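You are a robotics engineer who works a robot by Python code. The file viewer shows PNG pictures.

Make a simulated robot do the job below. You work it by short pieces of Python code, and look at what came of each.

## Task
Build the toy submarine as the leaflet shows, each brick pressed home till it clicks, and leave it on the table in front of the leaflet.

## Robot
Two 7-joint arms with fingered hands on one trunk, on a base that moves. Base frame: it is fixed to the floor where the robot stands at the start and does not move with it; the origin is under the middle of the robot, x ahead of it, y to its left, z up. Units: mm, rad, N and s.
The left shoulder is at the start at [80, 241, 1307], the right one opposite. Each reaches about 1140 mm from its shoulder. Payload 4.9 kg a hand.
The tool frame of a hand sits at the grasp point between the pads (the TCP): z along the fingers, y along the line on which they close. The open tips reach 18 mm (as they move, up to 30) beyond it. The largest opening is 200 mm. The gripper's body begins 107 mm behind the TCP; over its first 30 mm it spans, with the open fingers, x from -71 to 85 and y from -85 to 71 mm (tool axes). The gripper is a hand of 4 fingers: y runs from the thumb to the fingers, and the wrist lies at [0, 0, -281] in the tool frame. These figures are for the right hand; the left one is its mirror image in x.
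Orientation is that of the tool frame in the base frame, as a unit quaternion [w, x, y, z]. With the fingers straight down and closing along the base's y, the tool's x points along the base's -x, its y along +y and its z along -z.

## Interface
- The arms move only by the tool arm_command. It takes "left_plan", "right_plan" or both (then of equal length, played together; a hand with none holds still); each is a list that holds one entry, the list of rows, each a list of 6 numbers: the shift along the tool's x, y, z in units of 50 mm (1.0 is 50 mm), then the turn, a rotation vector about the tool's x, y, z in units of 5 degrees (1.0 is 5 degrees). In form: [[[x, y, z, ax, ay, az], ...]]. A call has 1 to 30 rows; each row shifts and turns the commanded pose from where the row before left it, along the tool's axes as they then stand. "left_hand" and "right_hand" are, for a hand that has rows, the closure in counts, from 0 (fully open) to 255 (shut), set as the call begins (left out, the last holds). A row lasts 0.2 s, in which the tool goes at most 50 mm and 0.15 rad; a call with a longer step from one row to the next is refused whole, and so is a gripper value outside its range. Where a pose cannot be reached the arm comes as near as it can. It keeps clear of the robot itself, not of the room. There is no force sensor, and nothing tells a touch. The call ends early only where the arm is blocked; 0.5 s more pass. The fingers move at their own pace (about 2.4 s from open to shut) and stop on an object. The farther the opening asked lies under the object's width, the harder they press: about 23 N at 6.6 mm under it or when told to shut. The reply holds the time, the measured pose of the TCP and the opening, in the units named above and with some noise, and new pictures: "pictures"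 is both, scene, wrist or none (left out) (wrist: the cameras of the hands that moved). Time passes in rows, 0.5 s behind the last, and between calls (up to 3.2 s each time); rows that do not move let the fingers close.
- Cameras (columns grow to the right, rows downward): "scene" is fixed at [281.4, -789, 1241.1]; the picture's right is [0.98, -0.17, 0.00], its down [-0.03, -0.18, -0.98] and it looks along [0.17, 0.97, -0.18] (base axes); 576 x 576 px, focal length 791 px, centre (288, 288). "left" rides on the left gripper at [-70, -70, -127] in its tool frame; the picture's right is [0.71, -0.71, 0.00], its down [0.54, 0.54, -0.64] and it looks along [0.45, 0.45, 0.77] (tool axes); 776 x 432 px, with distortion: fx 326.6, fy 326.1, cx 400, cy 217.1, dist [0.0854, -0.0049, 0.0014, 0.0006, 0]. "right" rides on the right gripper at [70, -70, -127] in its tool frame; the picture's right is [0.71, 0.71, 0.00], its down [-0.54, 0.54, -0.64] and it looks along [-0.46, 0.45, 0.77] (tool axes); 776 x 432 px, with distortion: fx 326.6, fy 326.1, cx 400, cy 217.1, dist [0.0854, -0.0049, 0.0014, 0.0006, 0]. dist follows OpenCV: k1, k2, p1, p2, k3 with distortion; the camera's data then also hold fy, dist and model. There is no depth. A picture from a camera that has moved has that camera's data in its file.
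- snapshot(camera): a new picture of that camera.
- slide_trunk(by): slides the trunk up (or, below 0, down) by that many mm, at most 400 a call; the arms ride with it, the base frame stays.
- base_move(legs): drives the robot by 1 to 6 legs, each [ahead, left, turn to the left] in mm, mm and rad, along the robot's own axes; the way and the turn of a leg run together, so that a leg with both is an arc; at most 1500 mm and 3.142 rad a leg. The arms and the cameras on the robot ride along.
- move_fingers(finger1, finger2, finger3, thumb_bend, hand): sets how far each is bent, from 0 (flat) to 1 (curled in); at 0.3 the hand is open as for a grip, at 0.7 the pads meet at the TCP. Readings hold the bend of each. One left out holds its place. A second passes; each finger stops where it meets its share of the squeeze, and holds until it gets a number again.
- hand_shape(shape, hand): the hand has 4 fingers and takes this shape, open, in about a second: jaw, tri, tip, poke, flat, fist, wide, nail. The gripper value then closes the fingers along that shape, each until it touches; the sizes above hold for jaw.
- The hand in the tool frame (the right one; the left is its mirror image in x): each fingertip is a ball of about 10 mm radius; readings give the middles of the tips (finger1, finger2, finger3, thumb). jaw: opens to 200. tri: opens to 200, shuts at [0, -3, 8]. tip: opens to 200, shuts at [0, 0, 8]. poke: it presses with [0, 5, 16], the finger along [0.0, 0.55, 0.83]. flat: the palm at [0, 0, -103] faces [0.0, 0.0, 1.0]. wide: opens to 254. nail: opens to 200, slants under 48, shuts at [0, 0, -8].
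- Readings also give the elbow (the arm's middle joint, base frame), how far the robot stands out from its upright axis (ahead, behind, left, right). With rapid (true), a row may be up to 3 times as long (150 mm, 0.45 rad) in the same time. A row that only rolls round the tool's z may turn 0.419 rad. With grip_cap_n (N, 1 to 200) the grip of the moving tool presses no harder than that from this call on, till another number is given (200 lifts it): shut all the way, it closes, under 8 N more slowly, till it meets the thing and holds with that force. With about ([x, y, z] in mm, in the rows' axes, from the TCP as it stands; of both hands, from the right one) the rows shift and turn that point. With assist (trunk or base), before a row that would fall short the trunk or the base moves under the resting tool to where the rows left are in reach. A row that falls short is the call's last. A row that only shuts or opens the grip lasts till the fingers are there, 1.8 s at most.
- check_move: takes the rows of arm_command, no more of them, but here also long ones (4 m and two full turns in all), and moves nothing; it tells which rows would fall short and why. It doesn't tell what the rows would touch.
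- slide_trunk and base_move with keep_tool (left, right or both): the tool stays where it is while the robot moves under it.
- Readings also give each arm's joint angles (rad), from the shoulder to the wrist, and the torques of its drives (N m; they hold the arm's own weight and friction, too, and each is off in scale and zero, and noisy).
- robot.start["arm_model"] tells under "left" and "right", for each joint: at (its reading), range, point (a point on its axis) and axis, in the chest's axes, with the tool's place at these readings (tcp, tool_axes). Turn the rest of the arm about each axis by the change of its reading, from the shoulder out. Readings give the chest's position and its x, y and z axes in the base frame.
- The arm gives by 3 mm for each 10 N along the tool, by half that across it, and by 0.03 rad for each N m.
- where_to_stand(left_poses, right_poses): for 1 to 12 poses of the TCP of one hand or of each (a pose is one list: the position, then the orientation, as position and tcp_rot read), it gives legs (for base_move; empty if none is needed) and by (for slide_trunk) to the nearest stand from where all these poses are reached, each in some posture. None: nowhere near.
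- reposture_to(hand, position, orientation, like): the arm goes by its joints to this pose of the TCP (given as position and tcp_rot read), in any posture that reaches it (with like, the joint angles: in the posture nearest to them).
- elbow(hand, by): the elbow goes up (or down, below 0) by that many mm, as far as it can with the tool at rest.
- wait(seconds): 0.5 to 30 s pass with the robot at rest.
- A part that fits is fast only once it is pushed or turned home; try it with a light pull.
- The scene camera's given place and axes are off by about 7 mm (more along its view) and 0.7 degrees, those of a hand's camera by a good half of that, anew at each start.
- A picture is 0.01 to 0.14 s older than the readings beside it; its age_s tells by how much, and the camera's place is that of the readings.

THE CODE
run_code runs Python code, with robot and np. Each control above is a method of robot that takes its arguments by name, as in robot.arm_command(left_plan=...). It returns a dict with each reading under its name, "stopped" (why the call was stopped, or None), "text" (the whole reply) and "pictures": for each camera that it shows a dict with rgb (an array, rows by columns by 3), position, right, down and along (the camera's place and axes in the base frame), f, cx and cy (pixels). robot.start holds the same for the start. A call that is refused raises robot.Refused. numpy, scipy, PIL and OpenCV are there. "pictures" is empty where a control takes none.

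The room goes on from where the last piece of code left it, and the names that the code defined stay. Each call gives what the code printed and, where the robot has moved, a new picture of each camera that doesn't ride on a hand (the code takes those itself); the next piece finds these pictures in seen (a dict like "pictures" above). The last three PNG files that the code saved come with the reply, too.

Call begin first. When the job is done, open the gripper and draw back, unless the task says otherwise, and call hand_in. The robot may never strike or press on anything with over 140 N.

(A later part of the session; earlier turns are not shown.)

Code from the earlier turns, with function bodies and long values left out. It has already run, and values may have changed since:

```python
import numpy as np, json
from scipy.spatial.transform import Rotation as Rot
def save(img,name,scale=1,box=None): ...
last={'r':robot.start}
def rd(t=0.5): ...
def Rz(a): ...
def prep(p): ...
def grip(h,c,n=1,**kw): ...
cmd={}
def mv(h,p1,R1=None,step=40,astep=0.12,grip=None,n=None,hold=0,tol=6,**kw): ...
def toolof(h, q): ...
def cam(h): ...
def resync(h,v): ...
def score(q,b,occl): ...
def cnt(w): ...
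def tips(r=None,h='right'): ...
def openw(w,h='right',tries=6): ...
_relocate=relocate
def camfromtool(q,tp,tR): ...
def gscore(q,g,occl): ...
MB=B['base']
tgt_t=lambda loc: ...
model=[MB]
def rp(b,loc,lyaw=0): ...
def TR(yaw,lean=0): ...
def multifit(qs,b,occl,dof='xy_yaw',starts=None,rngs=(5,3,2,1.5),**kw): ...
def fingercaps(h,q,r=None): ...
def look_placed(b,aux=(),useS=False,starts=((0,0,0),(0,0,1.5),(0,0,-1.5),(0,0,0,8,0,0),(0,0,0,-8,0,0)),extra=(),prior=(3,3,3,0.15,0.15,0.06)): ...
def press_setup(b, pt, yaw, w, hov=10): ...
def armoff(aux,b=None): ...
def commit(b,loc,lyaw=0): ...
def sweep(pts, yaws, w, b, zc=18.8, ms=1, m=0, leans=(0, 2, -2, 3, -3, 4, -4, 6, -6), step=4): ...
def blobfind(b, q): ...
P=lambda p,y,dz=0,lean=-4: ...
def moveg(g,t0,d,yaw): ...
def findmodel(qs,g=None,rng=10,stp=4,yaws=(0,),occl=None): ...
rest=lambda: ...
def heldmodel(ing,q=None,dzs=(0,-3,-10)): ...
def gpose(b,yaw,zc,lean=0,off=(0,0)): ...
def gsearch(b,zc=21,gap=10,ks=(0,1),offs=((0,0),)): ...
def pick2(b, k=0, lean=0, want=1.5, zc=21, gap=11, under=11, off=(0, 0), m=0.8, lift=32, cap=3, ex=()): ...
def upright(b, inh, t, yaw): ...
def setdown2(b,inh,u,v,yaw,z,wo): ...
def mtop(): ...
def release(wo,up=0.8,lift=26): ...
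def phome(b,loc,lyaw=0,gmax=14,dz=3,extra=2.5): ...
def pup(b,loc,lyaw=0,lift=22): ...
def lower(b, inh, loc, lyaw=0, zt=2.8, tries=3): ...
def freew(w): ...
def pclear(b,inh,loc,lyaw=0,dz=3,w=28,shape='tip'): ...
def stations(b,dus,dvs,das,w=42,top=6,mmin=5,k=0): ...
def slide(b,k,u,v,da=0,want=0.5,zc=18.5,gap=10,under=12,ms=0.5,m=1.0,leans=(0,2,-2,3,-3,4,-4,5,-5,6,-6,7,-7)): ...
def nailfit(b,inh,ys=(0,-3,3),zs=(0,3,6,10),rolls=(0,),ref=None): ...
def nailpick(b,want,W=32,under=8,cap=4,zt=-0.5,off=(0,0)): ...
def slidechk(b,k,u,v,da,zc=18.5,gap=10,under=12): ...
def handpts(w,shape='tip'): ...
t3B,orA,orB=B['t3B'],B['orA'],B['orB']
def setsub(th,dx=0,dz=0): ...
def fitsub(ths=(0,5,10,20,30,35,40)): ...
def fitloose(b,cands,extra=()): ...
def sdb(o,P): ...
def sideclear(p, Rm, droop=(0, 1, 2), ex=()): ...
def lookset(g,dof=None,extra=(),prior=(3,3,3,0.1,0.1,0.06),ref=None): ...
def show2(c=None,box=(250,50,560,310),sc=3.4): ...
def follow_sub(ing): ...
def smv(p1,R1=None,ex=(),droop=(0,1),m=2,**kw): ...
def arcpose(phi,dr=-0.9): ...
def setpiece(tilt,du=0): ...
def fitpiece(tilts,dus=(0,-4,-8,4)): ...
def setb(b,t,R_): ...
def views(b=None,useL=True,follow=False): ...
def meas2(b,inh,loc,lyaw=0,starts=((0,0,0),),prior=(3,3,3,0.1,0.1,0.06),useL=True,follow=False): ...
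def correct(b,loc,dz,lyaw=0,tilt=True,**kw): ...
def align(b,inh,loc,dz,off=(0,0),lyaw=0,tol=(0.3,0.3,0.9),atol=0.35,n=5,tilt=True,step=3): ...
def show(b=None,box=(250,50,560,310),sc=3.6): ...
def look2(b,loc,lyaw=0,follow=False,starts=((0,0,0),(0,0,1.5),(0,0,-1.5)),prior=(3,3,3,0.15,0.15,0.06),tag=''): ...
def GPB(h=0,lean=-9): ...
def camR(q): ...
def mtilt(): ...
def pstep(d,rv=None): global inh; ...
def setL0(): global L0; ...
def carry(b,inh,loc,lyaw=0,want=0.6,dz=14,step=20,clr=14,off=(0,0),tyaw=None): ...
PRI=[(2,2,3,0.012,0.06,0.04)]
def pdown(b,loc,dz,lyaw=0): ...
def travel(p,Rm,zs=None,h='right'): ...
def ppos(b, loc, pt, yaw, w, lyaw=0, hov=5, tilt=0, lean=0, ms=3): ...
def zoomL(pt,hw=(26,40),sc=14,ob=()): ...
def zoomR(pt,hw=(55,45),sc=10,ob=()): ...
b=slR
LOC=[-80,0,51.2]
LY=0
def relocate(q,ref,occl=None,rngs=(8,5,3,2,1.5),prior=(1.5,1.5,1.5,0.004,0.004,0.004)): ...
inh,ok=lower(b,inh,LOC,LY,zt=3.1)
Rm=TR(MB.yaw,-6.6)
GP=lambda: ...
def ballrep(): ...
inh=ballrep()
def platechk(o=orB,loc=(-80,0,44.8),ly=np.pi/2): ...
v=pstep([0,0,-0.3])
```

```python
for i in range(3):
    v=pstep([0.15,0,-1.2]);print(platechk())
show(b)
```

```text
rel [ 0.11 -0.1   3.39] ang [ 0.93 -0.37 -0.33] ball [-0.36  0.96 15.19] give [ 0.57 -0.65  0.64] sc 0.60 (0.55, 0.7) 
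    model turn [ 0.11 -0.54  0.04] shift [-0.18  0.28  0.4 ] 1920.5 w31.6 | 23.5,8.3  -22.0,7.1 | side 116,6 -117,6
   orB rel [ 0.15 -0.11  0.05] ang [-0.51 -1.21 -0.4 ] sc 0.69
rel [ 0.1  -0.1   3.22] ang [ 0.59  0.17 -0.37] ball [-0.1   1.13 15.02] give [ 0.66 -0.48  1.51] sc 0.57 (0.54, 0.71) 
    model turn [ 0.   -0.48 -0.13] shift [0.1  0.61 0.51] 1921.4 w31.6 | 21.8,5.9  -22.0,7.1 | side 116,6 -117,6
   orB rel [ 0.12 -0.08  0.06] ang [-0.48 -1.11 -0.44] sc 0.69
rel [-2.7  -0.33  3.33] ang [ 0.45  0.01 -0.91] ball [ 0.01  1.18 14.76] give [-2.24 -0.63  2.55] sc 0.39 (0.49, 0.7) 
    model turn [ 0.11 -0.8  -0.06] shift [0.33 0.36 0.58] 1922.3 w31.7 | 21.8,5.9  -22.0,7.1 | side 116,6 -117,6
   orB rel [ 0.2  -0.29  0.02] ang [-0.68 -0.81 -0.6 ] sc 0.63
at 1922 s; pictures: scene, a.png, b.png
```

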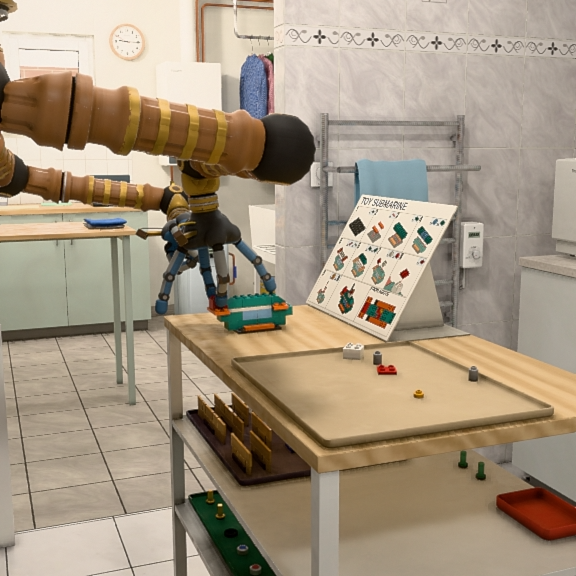

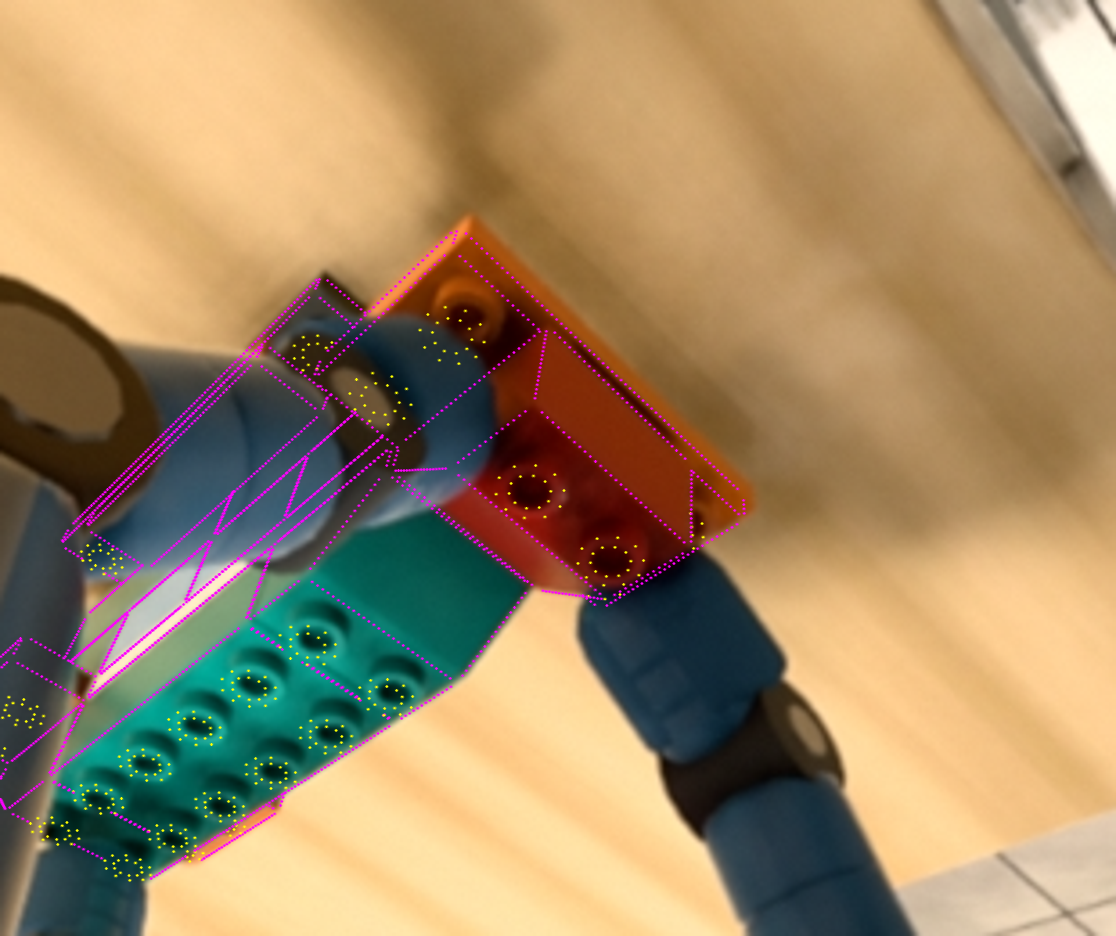

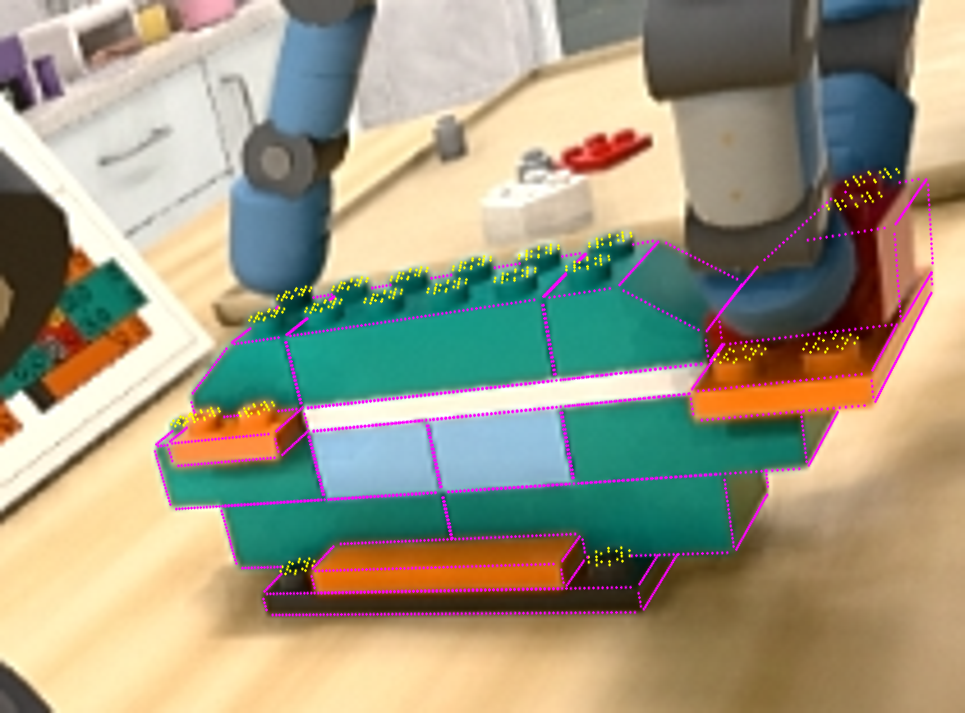

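```python
def relocate(q,ref,occl=None,rngs=(8,5,3,2,1.5),prior=(1.5,1.5,1.5,0.004,0.004,0.004)):
    prep(q);best=None;h=q['hand'];inits=[(q,rngs,prior)];wide=(2,2,2,0.012,0.012,0.012);sm=(3,2,1.5,1.5)
    if np.linalg.norm(toolof(h,q)[0]-cmd[h][0])<6:
        qc=camfromtool(q,*cmd[h]);inits+=[(qc,rngs,prior),(qc,sm,prior)]
    inits.append((q,sm,prior))
    g=last.get('good_'+h)
    if g is not None and np.linalg.norm(g[0]-toolof(h,q)[0])<7 and np.trace(g[1].T@toolof(h,q)[1])>2.998: inits.append((camfromtool(q,*g),sm,wide))
    oc=list(ref)+[o for o in(occl or []) if o not in ref]
    for q0,rg,pr in inits:
        q2,f=_relocate(q0,ref,occl,rg,pr);s=gscore(q2,ref,oc)
        if best is None or s>best[0]: best=(s,q2,f)
    best[2]['score']=best[0];last['good_'+h]=toolof(h,best[1]);return best[1],best[2]
tp,tR=toolof('right',last['qs'][0]);last['good_right']=(tp+MB.R@[2.8,0.1,-0.2],tR)
def pstep(d,rv=None):
    global inh
    if np.abs(d).max()>0 or rv is not None:
        p0,R0=cmd['right'];M=Rot.from_rotvec(MB.R@np.radians(rv if rv is not None else [0,0,0])).as_matrix()
        mv('right',b.t+M@(p0-b.t)+MB.R@np.array(d,float),M@R0,step=1.2,tol=15)
    qs,oc,tp,tR,v=views(b);setb(b,tp+tR@inh[0],tR@inh[1])
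    s=multifit(qs,b,oc,'all',starts=[np.zeros(3),np.array([0,0,1.5])],prior=(3,3,3,0.1,0.1,0.06),rngs=(3,2,1.5,1.5))['score']
    inh=(tR.T@(b.t-tp),tR.T@b.R)
    print(rp(b,LOC,LY),'ball',MB.R.T@(tp+tR@[0,0,8]-b.t),'give',MB.R.T@v[:3],'sc %.2f'%s,last['ms'],'\n   ',mtilt(),'side z %.1f'%(MB.R.T@(tp+tR@[-116,0,6.5]-MB.t))[2],tips());return v
v=pstep([0,0,0]);print(platechk())
for i in range(2):
    v=pstep([0.1,0,-1.2]);print(platechk())
show(b)
```

```text
rel [-2.74 -0.3   3.52] ang [ 0.64  0.25 -0.75] ball [-0.1   0.97 15.05] give [-2.35 -0.83  3.03] sc 0.41 (0.54, 0.69) 
    model turn [ 0.09 -0.77 -0.06] shift [0.32 0.38 0.59] side z 84.7 1922.3 w31.7 | 21.8,5.9  -22.0,7.1 | side 116,6 -117,6
   orB rel [ 0.18 -0.3  -0.01] ang [-0.65 -0.47 -0.61] sc 0.63
rel [-2.46 -0.13  3.14] ang [ 0.9   2.49 -0.96] ball [ 0.49  0.74 15.29] give [-1.46 -0.87  4.1 ] sc 0.41 (0.52, 0.69) 
    model turn [ 0.16 -2.   -0.18] shift [0.36 1.47 1.9 ] side z 82.7 1923.2 w31.7 | 21.8,5.9  -22.0,7.1 | side 116,6 -117,6
   orB rel [ 0.36 -0.11 -0.06] ang [-0.25 -0.31 -0.6 ] sc 0.58
rel [-2.82 -0.28  3.53] ang [ 1.    3.36 -0.79] ball [ 0.72  0.73 15.17] give [-1.62 -1.04  5.59] sc 0.38 (0.53, 0.69) 
    model turn [ 0.18 -2.23 -0.08] shift [0.54 1.43 1.97] side z 82.0 1924.1 w32.0 | 21.8,5.9  -22.0,7.1 | side 116,6 -117,6
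   orB rel [ 0.22 -0.1  -0.11] ang [-0.17 -0.2  -0.45] sc 0.60
at 1924 s; pictures: scene, a.png, b.png
```

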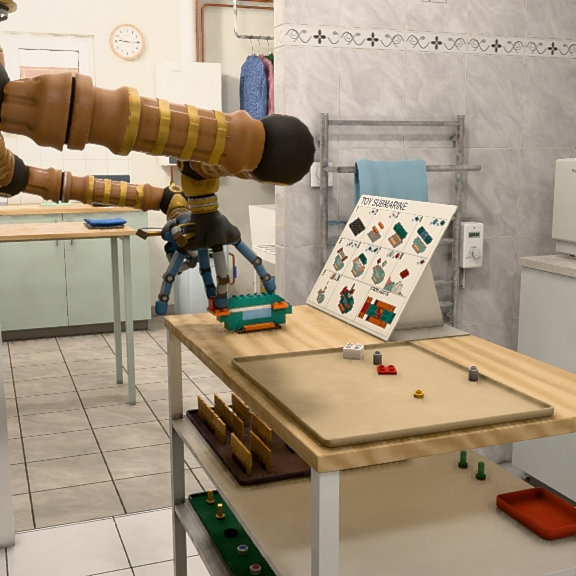

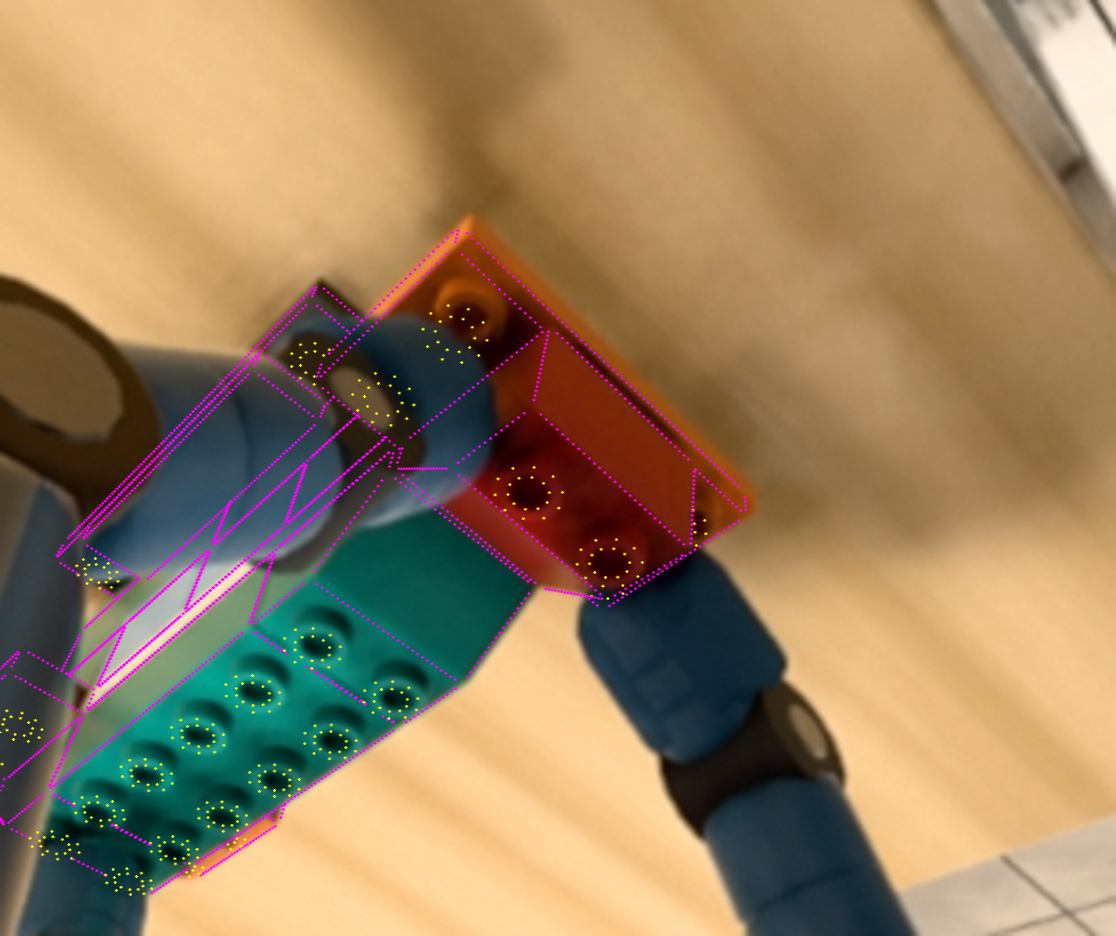

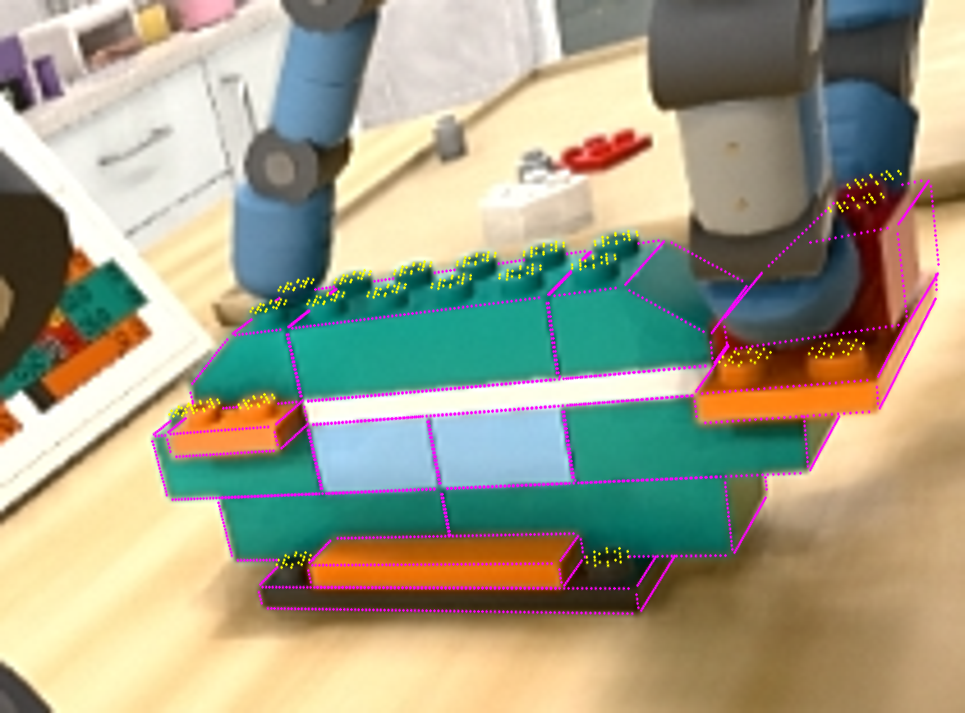

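```python
def refitR():
    q=last['qs'][0];q=cam('right');prep(q);best=None;oc=last['oc']
    setb(b,tgt_t(LOC)+[0,0,last.get('bz',3)],MB.R@Rz(LY))
    for dx in (-1.5,0,1.5,3):
        for a in (0,2):
            tp,tR=toolof('right',q);M=Rot.from_rotvec(MB.R@np.radians([0,a,0])).as_matrix()
            q0=camfromtool(q,cmd['right'][0]+MB.R@[dx,0,3.5],M@cmd['right'][1])
            q2,f=_relocate(q0,model+[b],oc,(3,2,1.5,1.5),(2,2,2,0.015,0.015,0.015));s=gscore(q2,model+[b],oc)
            if best is None or s>best[0]: best=(s,q2)
    return best
s,q2=refitR();tp,tR=toolof('right',q2);print(s,MB.R.T@(tp-cmd['right'][0]),np.degrees(MB.R.T@Rot.from_matrix(tR@cmd['right'][1].T).as_rotvec()))
last['qs'][0]=q2
f=multifit(last['qs'],b,last['oc'],'all',starts=[np.zeros(3)],prior=(2,2,3,0.05,0.1,0.05),rngs=(3,2,1.5,1.5));print(rp(b,LOC,LY),f['score']);inh=ballrep();show(b)
```

```text
0.5144131174038771 [ 1.64 -0.72  4.42] [-0.04  2.28 -0.09]
rel [ 0.05 -0.04  2.6 ] ang [ 1.02  3.94 -0.01] 0.5831167033589799
   ball [ 1.    0.83 14.93] side [36.59  0.99 79.21] model turn [ 0.18 -2.23 -0.08] shift [0.54 1.43 1.97] 1924.1 w32.0 | 21.8,5.9  -22.0,7.1 | side 116,6 -117,6
at 1924 s; pictures: a.png, b.png
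```

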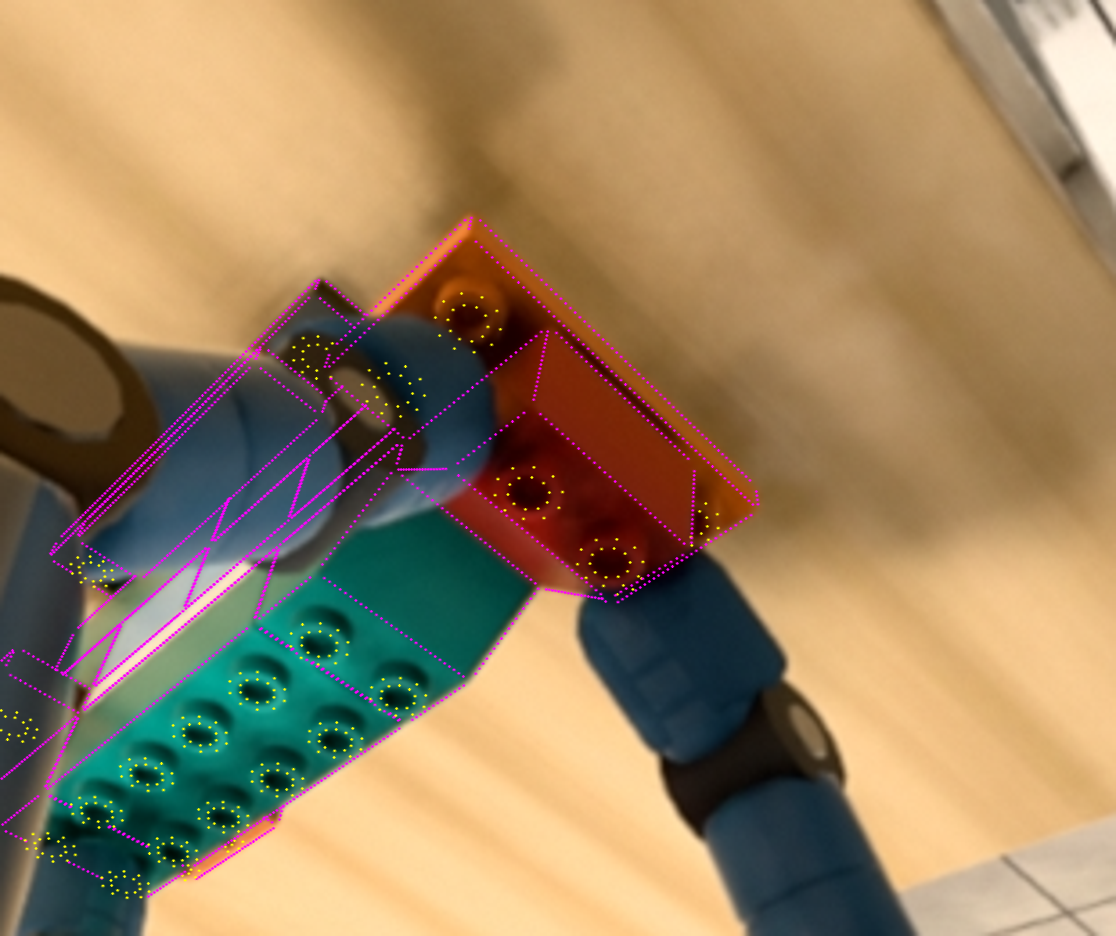

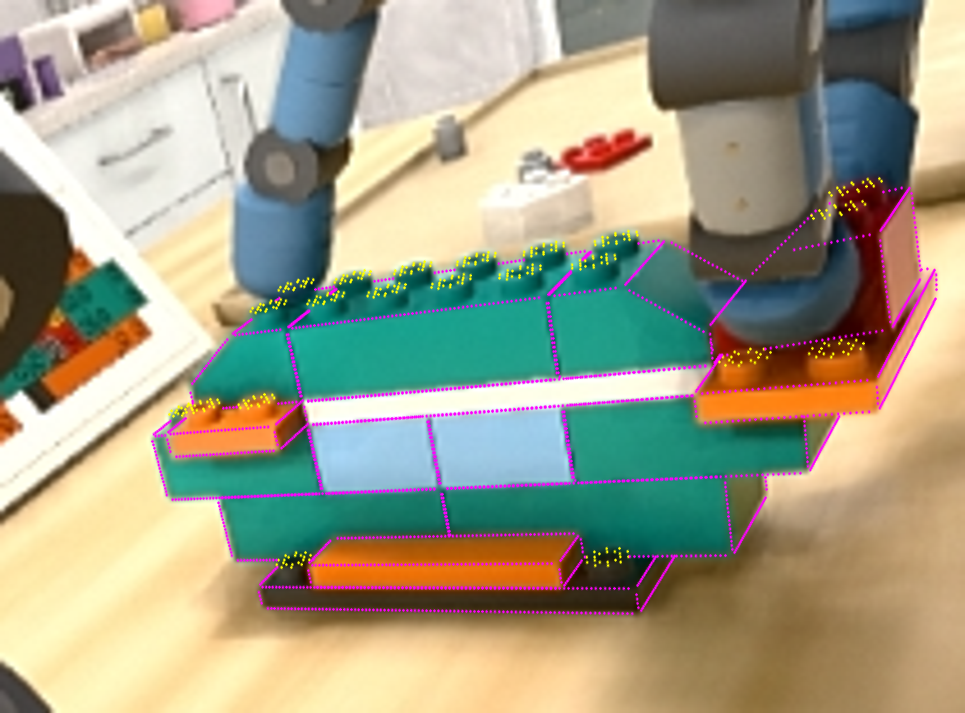

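```python
last['trk']=(tp,tR)
def pstep2(d,rv=None):
    global inh
    p0,R0=cmd['right'];M=Rot.from_rotvec(MB.R@np.radians(rv if rv is not None else [0,0,0])).as_matrix()
    mv('right',b.t+M@(p0-b.t)+MB.R@np.array(d,float),M@R0,step=1.2,tol=15)
    oc=model+[b];q=cam('right');prep(q);best=None;tp,tR=last['trk'];bt,bR=b.t.copy(),b.R.copy()
    L=cam('left');L['caps']=np.vstack([L['caps'],q['caps']]);L,f1=relocate(L,model,oc);L['w']=0.7;last['L']=L
    for dz in (0,-1.2):
        for a in (0,-1):
            b.t,b.R=bt+[0,0,dz],bR.copy();M=Rot.from_rotvec(MB.R@np.radians([0,a,0])).as_matrix()
            q2,f=_relocate(camfromtool(q,tp+[0,0,dz],M@tR),model,oc,(2.5,1.5,1.5),(1,1,1.5,0.012,0.012,0.012))
            multifit([q2,L],b,oc,'all',starts=[np.zeros(3)],prior=(1.5,1.5,2,0.03,0.06,0.03),rngs=(2.5,1.5,1.5))
            s=gscore(q2,oc,oc)+score(L,b,oc)
            if best is None or s>best[0]: best=(s,q2,b.t.copy(),b.R.copy())
    s,q2,b.t,b.R=best;tp,tR=last['trk']=toolof('right',q2);last['qs']=[q2,L];last['oc']=oc;last['good_right']=(tp,tR)
    v=MB.R.T@(tp-cmd['right'][0]);print(rp(b,LOC,LY),'give',v,'sc %.2f'%s);inh=ballrep();print(platechk());return v
for i in range(2): v=pstep2([0,0,-1.2])
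show(b)
```

```text
rel [ 0.07 -0.    2.28] ang [ 0.94  4.33 -0.15] give [ 1.69 -0.71  5.27] sc 1.25
   ball [ 1.04  0.81 14.89] side [36.63  0.99 79.  ] model turn [ 0.2  -2.37 -0.  ] shift [0.67 1.35 1.99] 1924.8 w32.0 | 21.8,5.9  -22.0,7.1 | side 116,6 -117,6
   orB rel [ 0.07 -0.16  0.08] ang [-0.58 -0.73 -0.35] sc 0.68
rel [ 0.2  -0.02  1.39] ang [ 0.56  2.13 -0.35] give [ 1.05 -0.72  5.55] sc 1.22
   ball [ 0.33  0.82 14.88] side [35.97  0.22 78.98] model turn [ 0.25 -2.03  0.09] shift [1.02 0.98 1.44] 1925.5 w32.1 | 21.8,5.9  -22.0,7.1 | side 116,6 -117,5
   orB rel [ 0.15 -0.07 -0.01] ang [-0.29 -1.05 -0.3 ] sc 0.69
at 1925 s; pictures: scene, a.png, b.png
```

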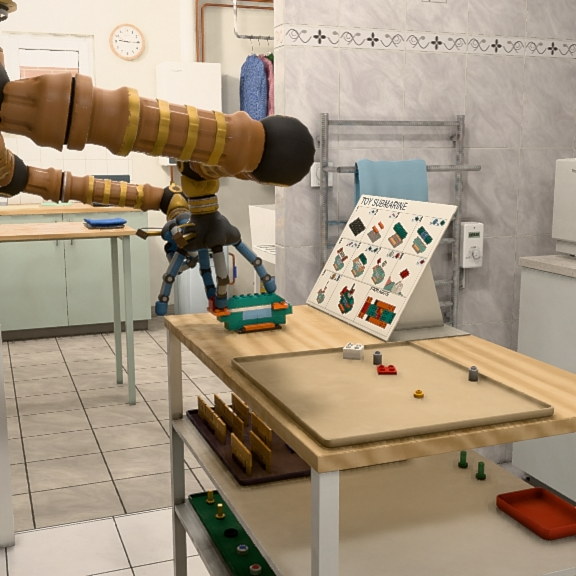

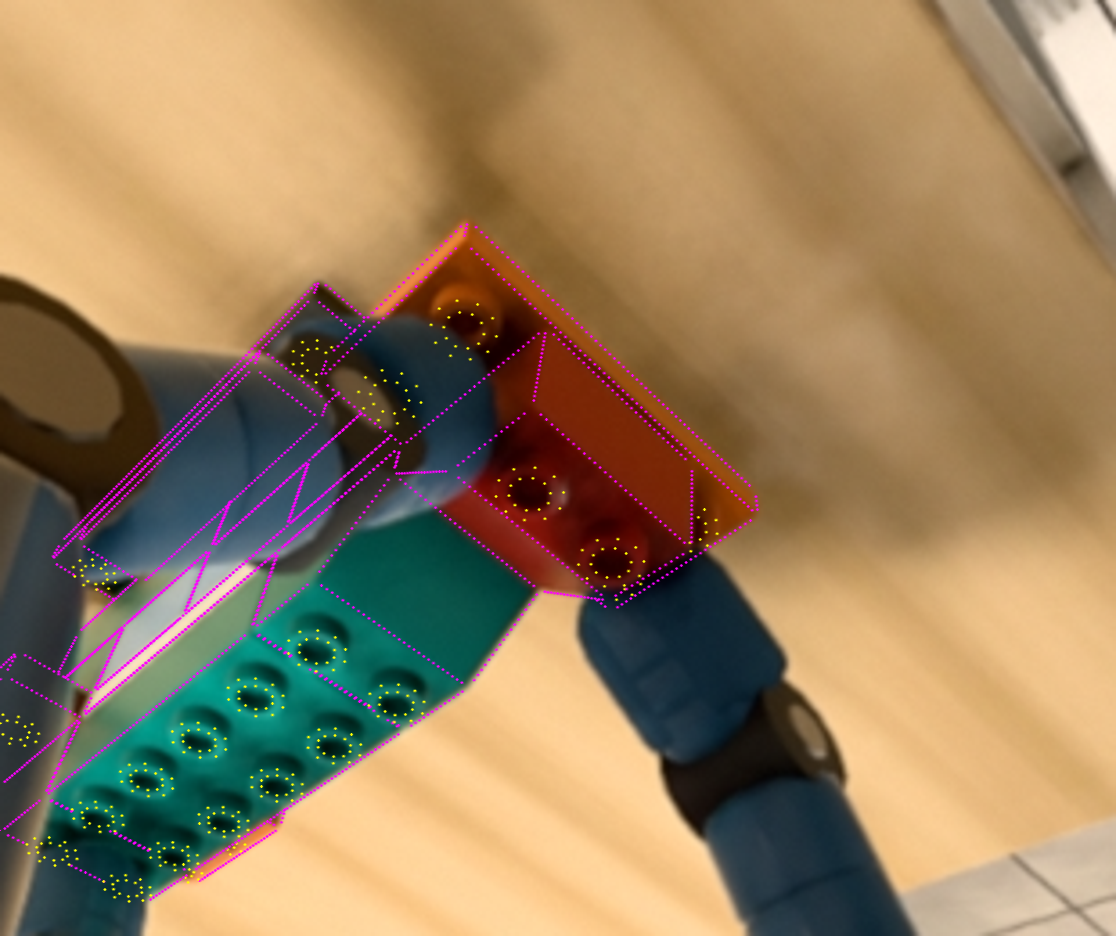

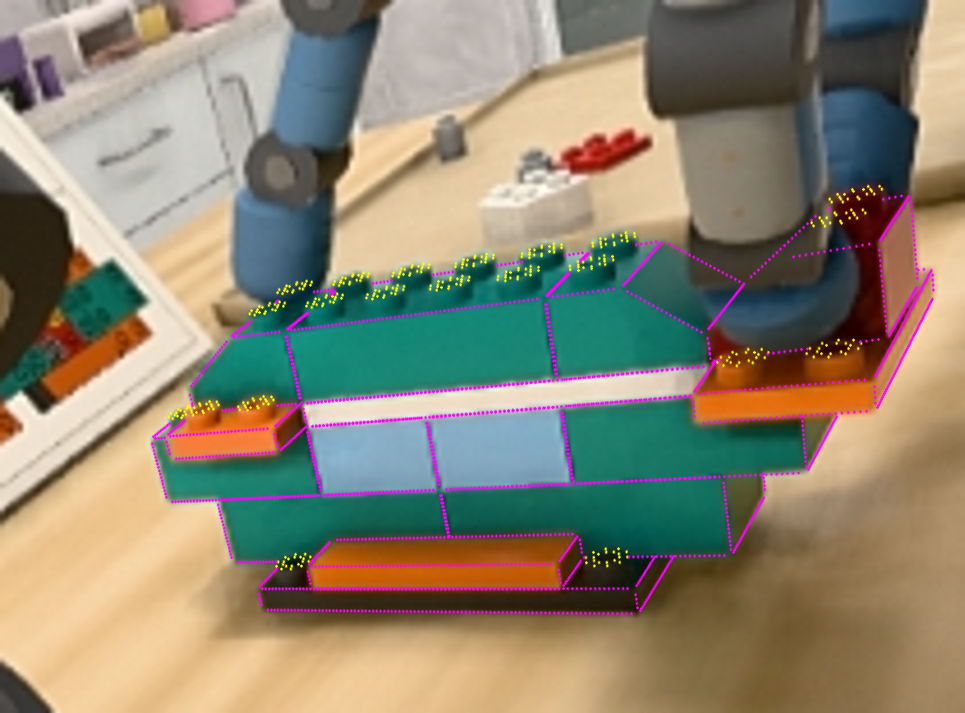

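```python
for i in range(2): v=pstep2([0.1,0,-1.1])
show(b)
```

```text
rel [ 0.24 -0.01  1.21] ang [ 0.46  2.07 -0.27] give [ 0.91 -0.72  6.26] sc 1.23
   ball [ 0.28  0.82 14.67] side [35.91  0.59 79.04] model turn [ 0.31 -1.66  0.07] shift [1.2 0.9 1. ] 1926.2 w32.1 | 21.8,5.9  -22.0,7.1 | side 115,6 -116,6
   orB rel [ 0.16 -0.06 -0.  ] ang [-0.38 -1.07 -0.27] sc 0.69
rel [0.01 0.01 0.58] ang [ 0.46  0.09 -0.49] give [ 0.03 -0.68  6.66] sc 1.12
   ball [-0.21  0.82 14.6 ] side [35.1   0.39 79.2 ] model turn [ 0.31 -1.38 -0.05] shift [1.04 1.32 0.96] 1926.9 w32.1 | 21.8,5.9  -21.6,6.1 | side 115,6 -117,6
   orB rel [ 0.19 -0.05 -0.07] ang [-0.26 -1.23 -0.28] sc 0.64
at 1927 s; pictures: scene, a.png, b.png
```

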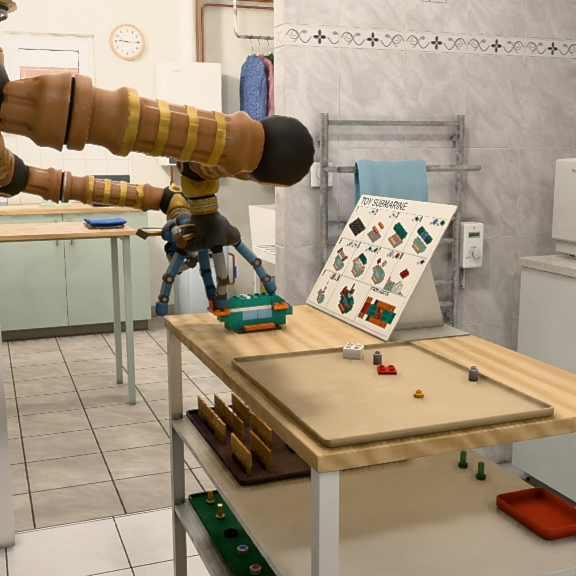

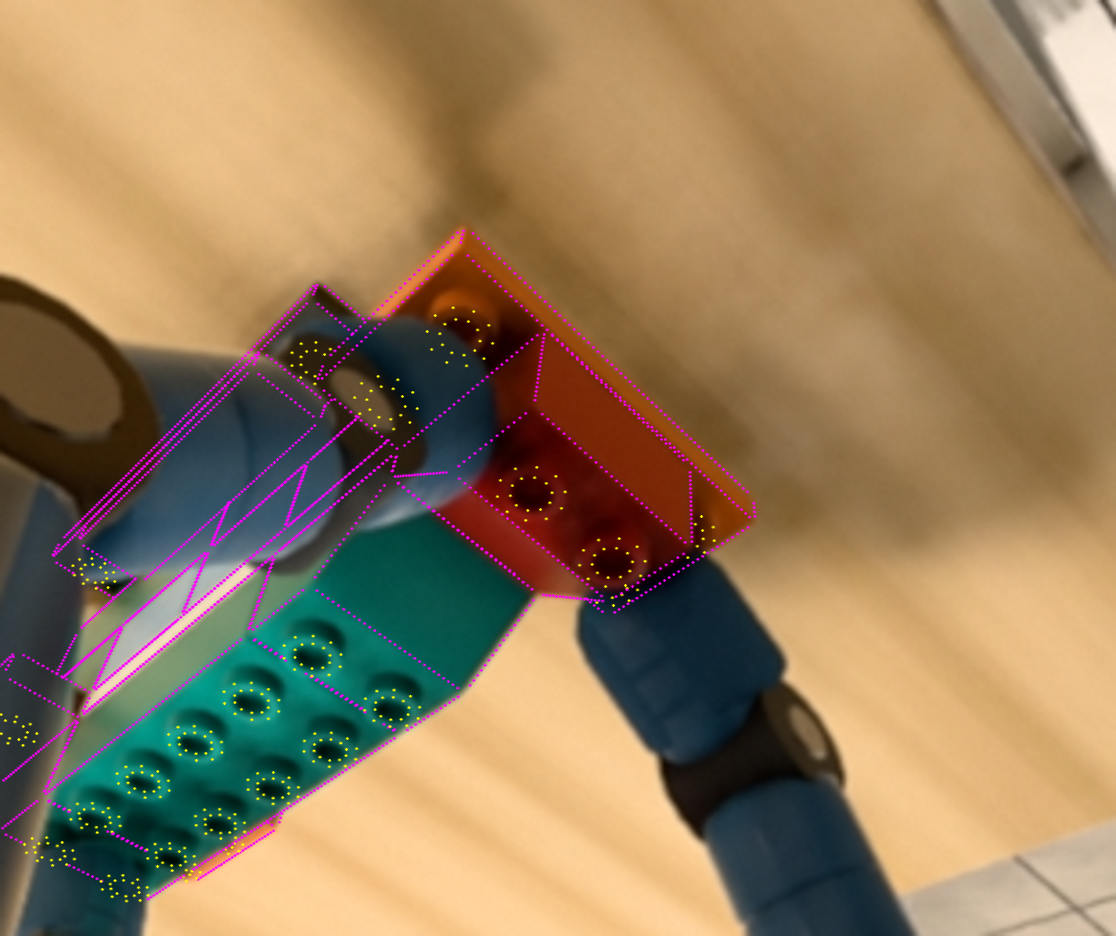

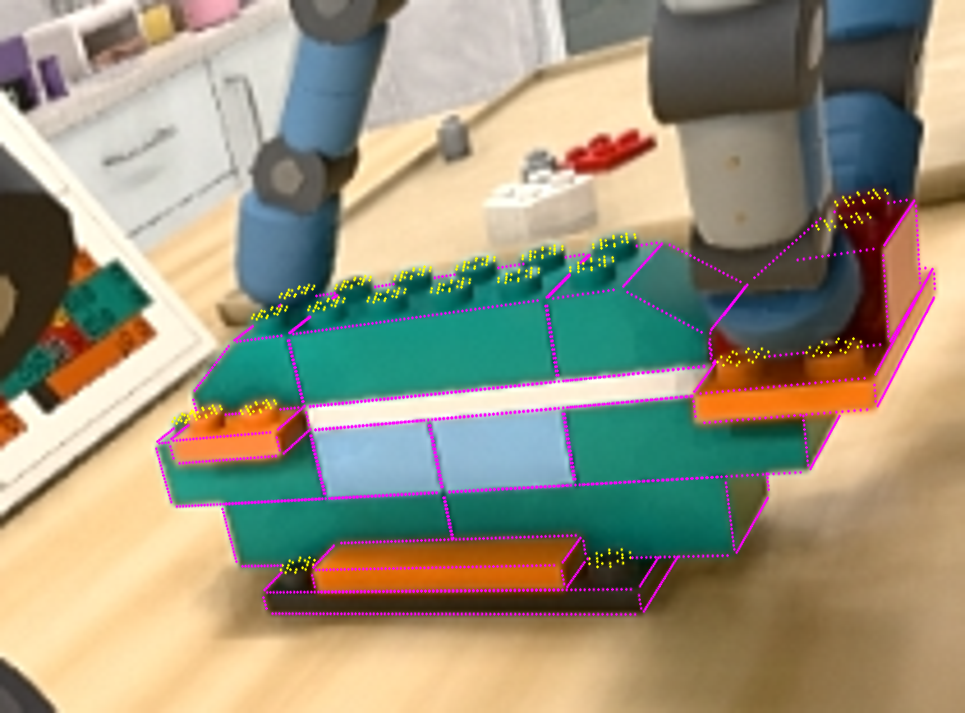

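```python
for i in range(2): v=pstep2([0.55,0,-1.1])
show(b)
```

```text
rel [0.03 0.07 0.29] ang [ 0.22 -0.05 -0.35] give [-0.43 -0.59  7.29] sc 1.12
   ball [-0.12  0.86 14.42] side [35.18  0.6  79.01] model turn [ 0.01 -0.96 -0.25] shift [0.84 1.01 0.8 ] 1927.8 w32.2 | 21.8,5.9  -21.6,6.1 | side 115,6 -117,6
   orB rel [ 0.17 -0.07 -0.1 ] ang [-0.41 -1.21 -0.28] sc 0.64
rel [0.03 0.   0.1 ] ang [-0.3  -0.75 -0.41] give [-0.94 -0.73  7.83] sc 1.06
   ball [-0.04  0.78 14.05] side [35.19  0.36 79.06] model turn [ 0.11 -0.87 -0.24] shift [1.28 1.21 0.56] 1928.7 w32.7 | 23.3,6.4  -21.6,6.1 | side 115,6 -117,6
   orB rel [ 0.07 -0.13  0.11] ang [-0.52 -1.02 -0.37] sc 0.61
at 1929 s; pictures: scene, a.png, b.png
```

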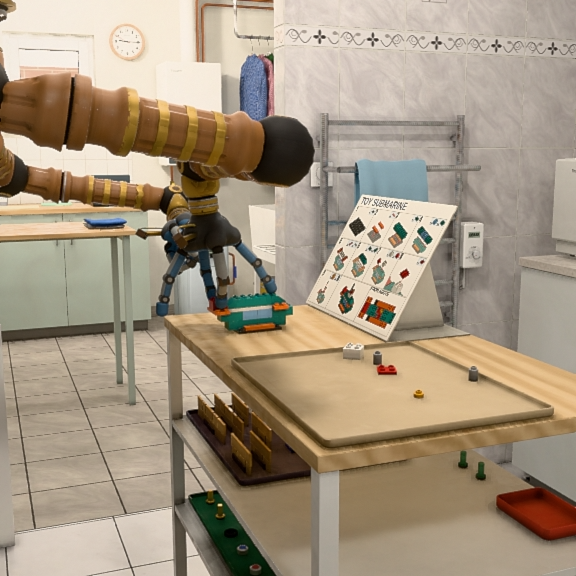

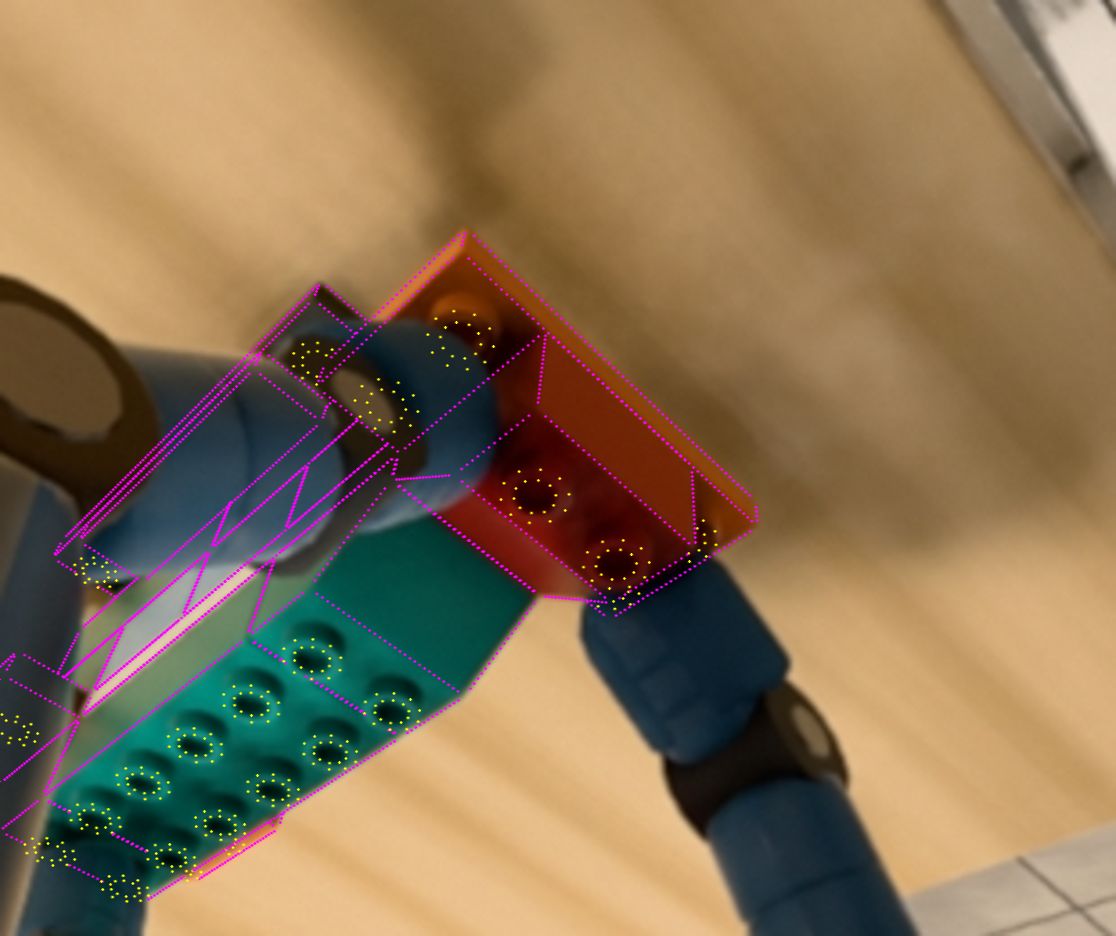

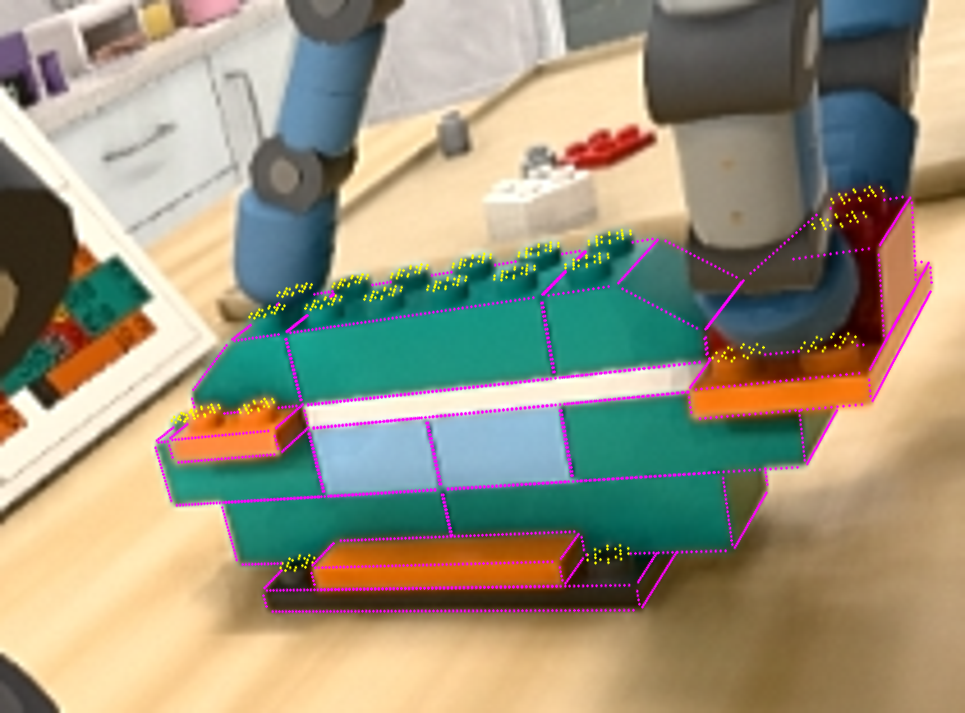

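```python
v=pstep2([0.3,0,-1.1])
v=pstep2([-0.4,0,3]);v=pstep2([-0.3,0,2.5]);v=pstep2([-0.2,0,max(v[2]-1.0,0.1)])
openw(50);v=look2(b,LOC,LY,prior=PRI[0],tag='open');print(mtilt(),platechk())
smv(cmd['right'][0]+[0,0,8],step=3,ex=['slR'],droop=(0,));smv(cmd['right'][0]+[0,0,18],step=8,ex=['slR'],droop=(0,));freew(80)
v=look2(b,LOC,LY,follow=True,tag='free');print(platechk());show(b);save(zoomL([-76,16,57],hw=(34,44),sc=12),'c.png')
```

```text
rel [ 0.02 -0.02  0.09] ang [-0.3  -0.87 -0.41] give [-1.28 -0.67  8.72] sc 1.08
   ball [-0.07  0.86 13.85] side [35.15  0.31 78.83] model turn [ 0.14 -1.04 -0.3 ] shift [1.29 1.47 0.72] 1929.4 w32.9 | 23.3,6.4  -21.6,6.1 | side 115,6 -117,6
   orB rel [ 0.06 -0.15  0.09] ang [-0.56 -1.   -0.38] sc 0.62
rel [ 0.04 -0.08  0.13] ang [-0.43 -0.91 -0.43] give [-0.87 -0.67  5.96] sc 1.10
   ball [-0.08  0.91 14.07] side [35.16  0.35 79.12] model turn [ 0.15 -0.77 -0.34] shift [1.01 1.32 0.53] 1930.5 w32.8 | 23.3,6.4  -21.6,6.1 | side 115,6 -117,6
   orB rel [ 0.09 -0.14  0.11] ang [-0.55 -1.14 -0.37] sc 0.63
rel [ 0.02 -0.07  0.14] ang [-0.36 -0.87 -0.47] give [-0.73 -0.73  3.8 ] sc 1.10
   ball [-0.21  0.85 14.39] side [34.99  0.35 79.6 ] model turn [ 0.22 -0.64 -0.29] shift [1.03 1.2  0.38] 1931.6 w32.8 | 23.3,6.4  -21.6,6.1 | side 115,6 -117,6
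   orB rel [ 0.07 -0.15  0.12] ang [-0.51 -1.06 -0.33] sc 0.64
rel [ 0.02 -0.12  0.19] ang [-0.36 -0.9  -0.45] give [-0.67 -0.76  1.32] sc 1.12
   ball [-0.31  0.85 14.66] side [34.82  0.28 80.47] model turn [ 0.17 -0.27 -0.21] shift [1.05 0.85 0.07] 1932.7 w32.9 | 23.3,6.4  -21.6,6.1 | side 115,6 -116,6
   orB rel [ 0.09 -0.15  0.12] ang [-0.49 -1.08 -0.32] sc 0.63
Traceback (most recent call last):
  File "code257", line 3, in <module>
    openw(50);v=look2(b,LOC,LY,prior=PRI[0],tag='open');print(mtilt(),platechk())
                ~~~~~^^^^^^^^^^^^^^^^^^^^^^^^^^^^^^^^^^
  File "code202", line 3, in look2
    qs,oc,tp,tR,v=views(b,True,follow);setb(b,MB.t+MB.R@rel[0],MB.R@rel[1]);t0,R0=b.t.copy(),b.R.copy()
                  ~~~~~^^^^^^^^^^^^^^^
  File "code192", line 18, in views
    if f0['score']<0.33 or f1['score']<0.5: show(b);raise RuntimeError('model not where expected %s'%(last['ms'],))
                                                    ^^^^^^^^^^^^^^^^^^^^^^^^^^^^^^^^^^^^^^^^^^^^^^^^^^^^^^^^^^^^^^^
RuntimeError: model not where expected (0.14, 0.19)
at 1935 s; pictures: scene, a.png, b.png
```

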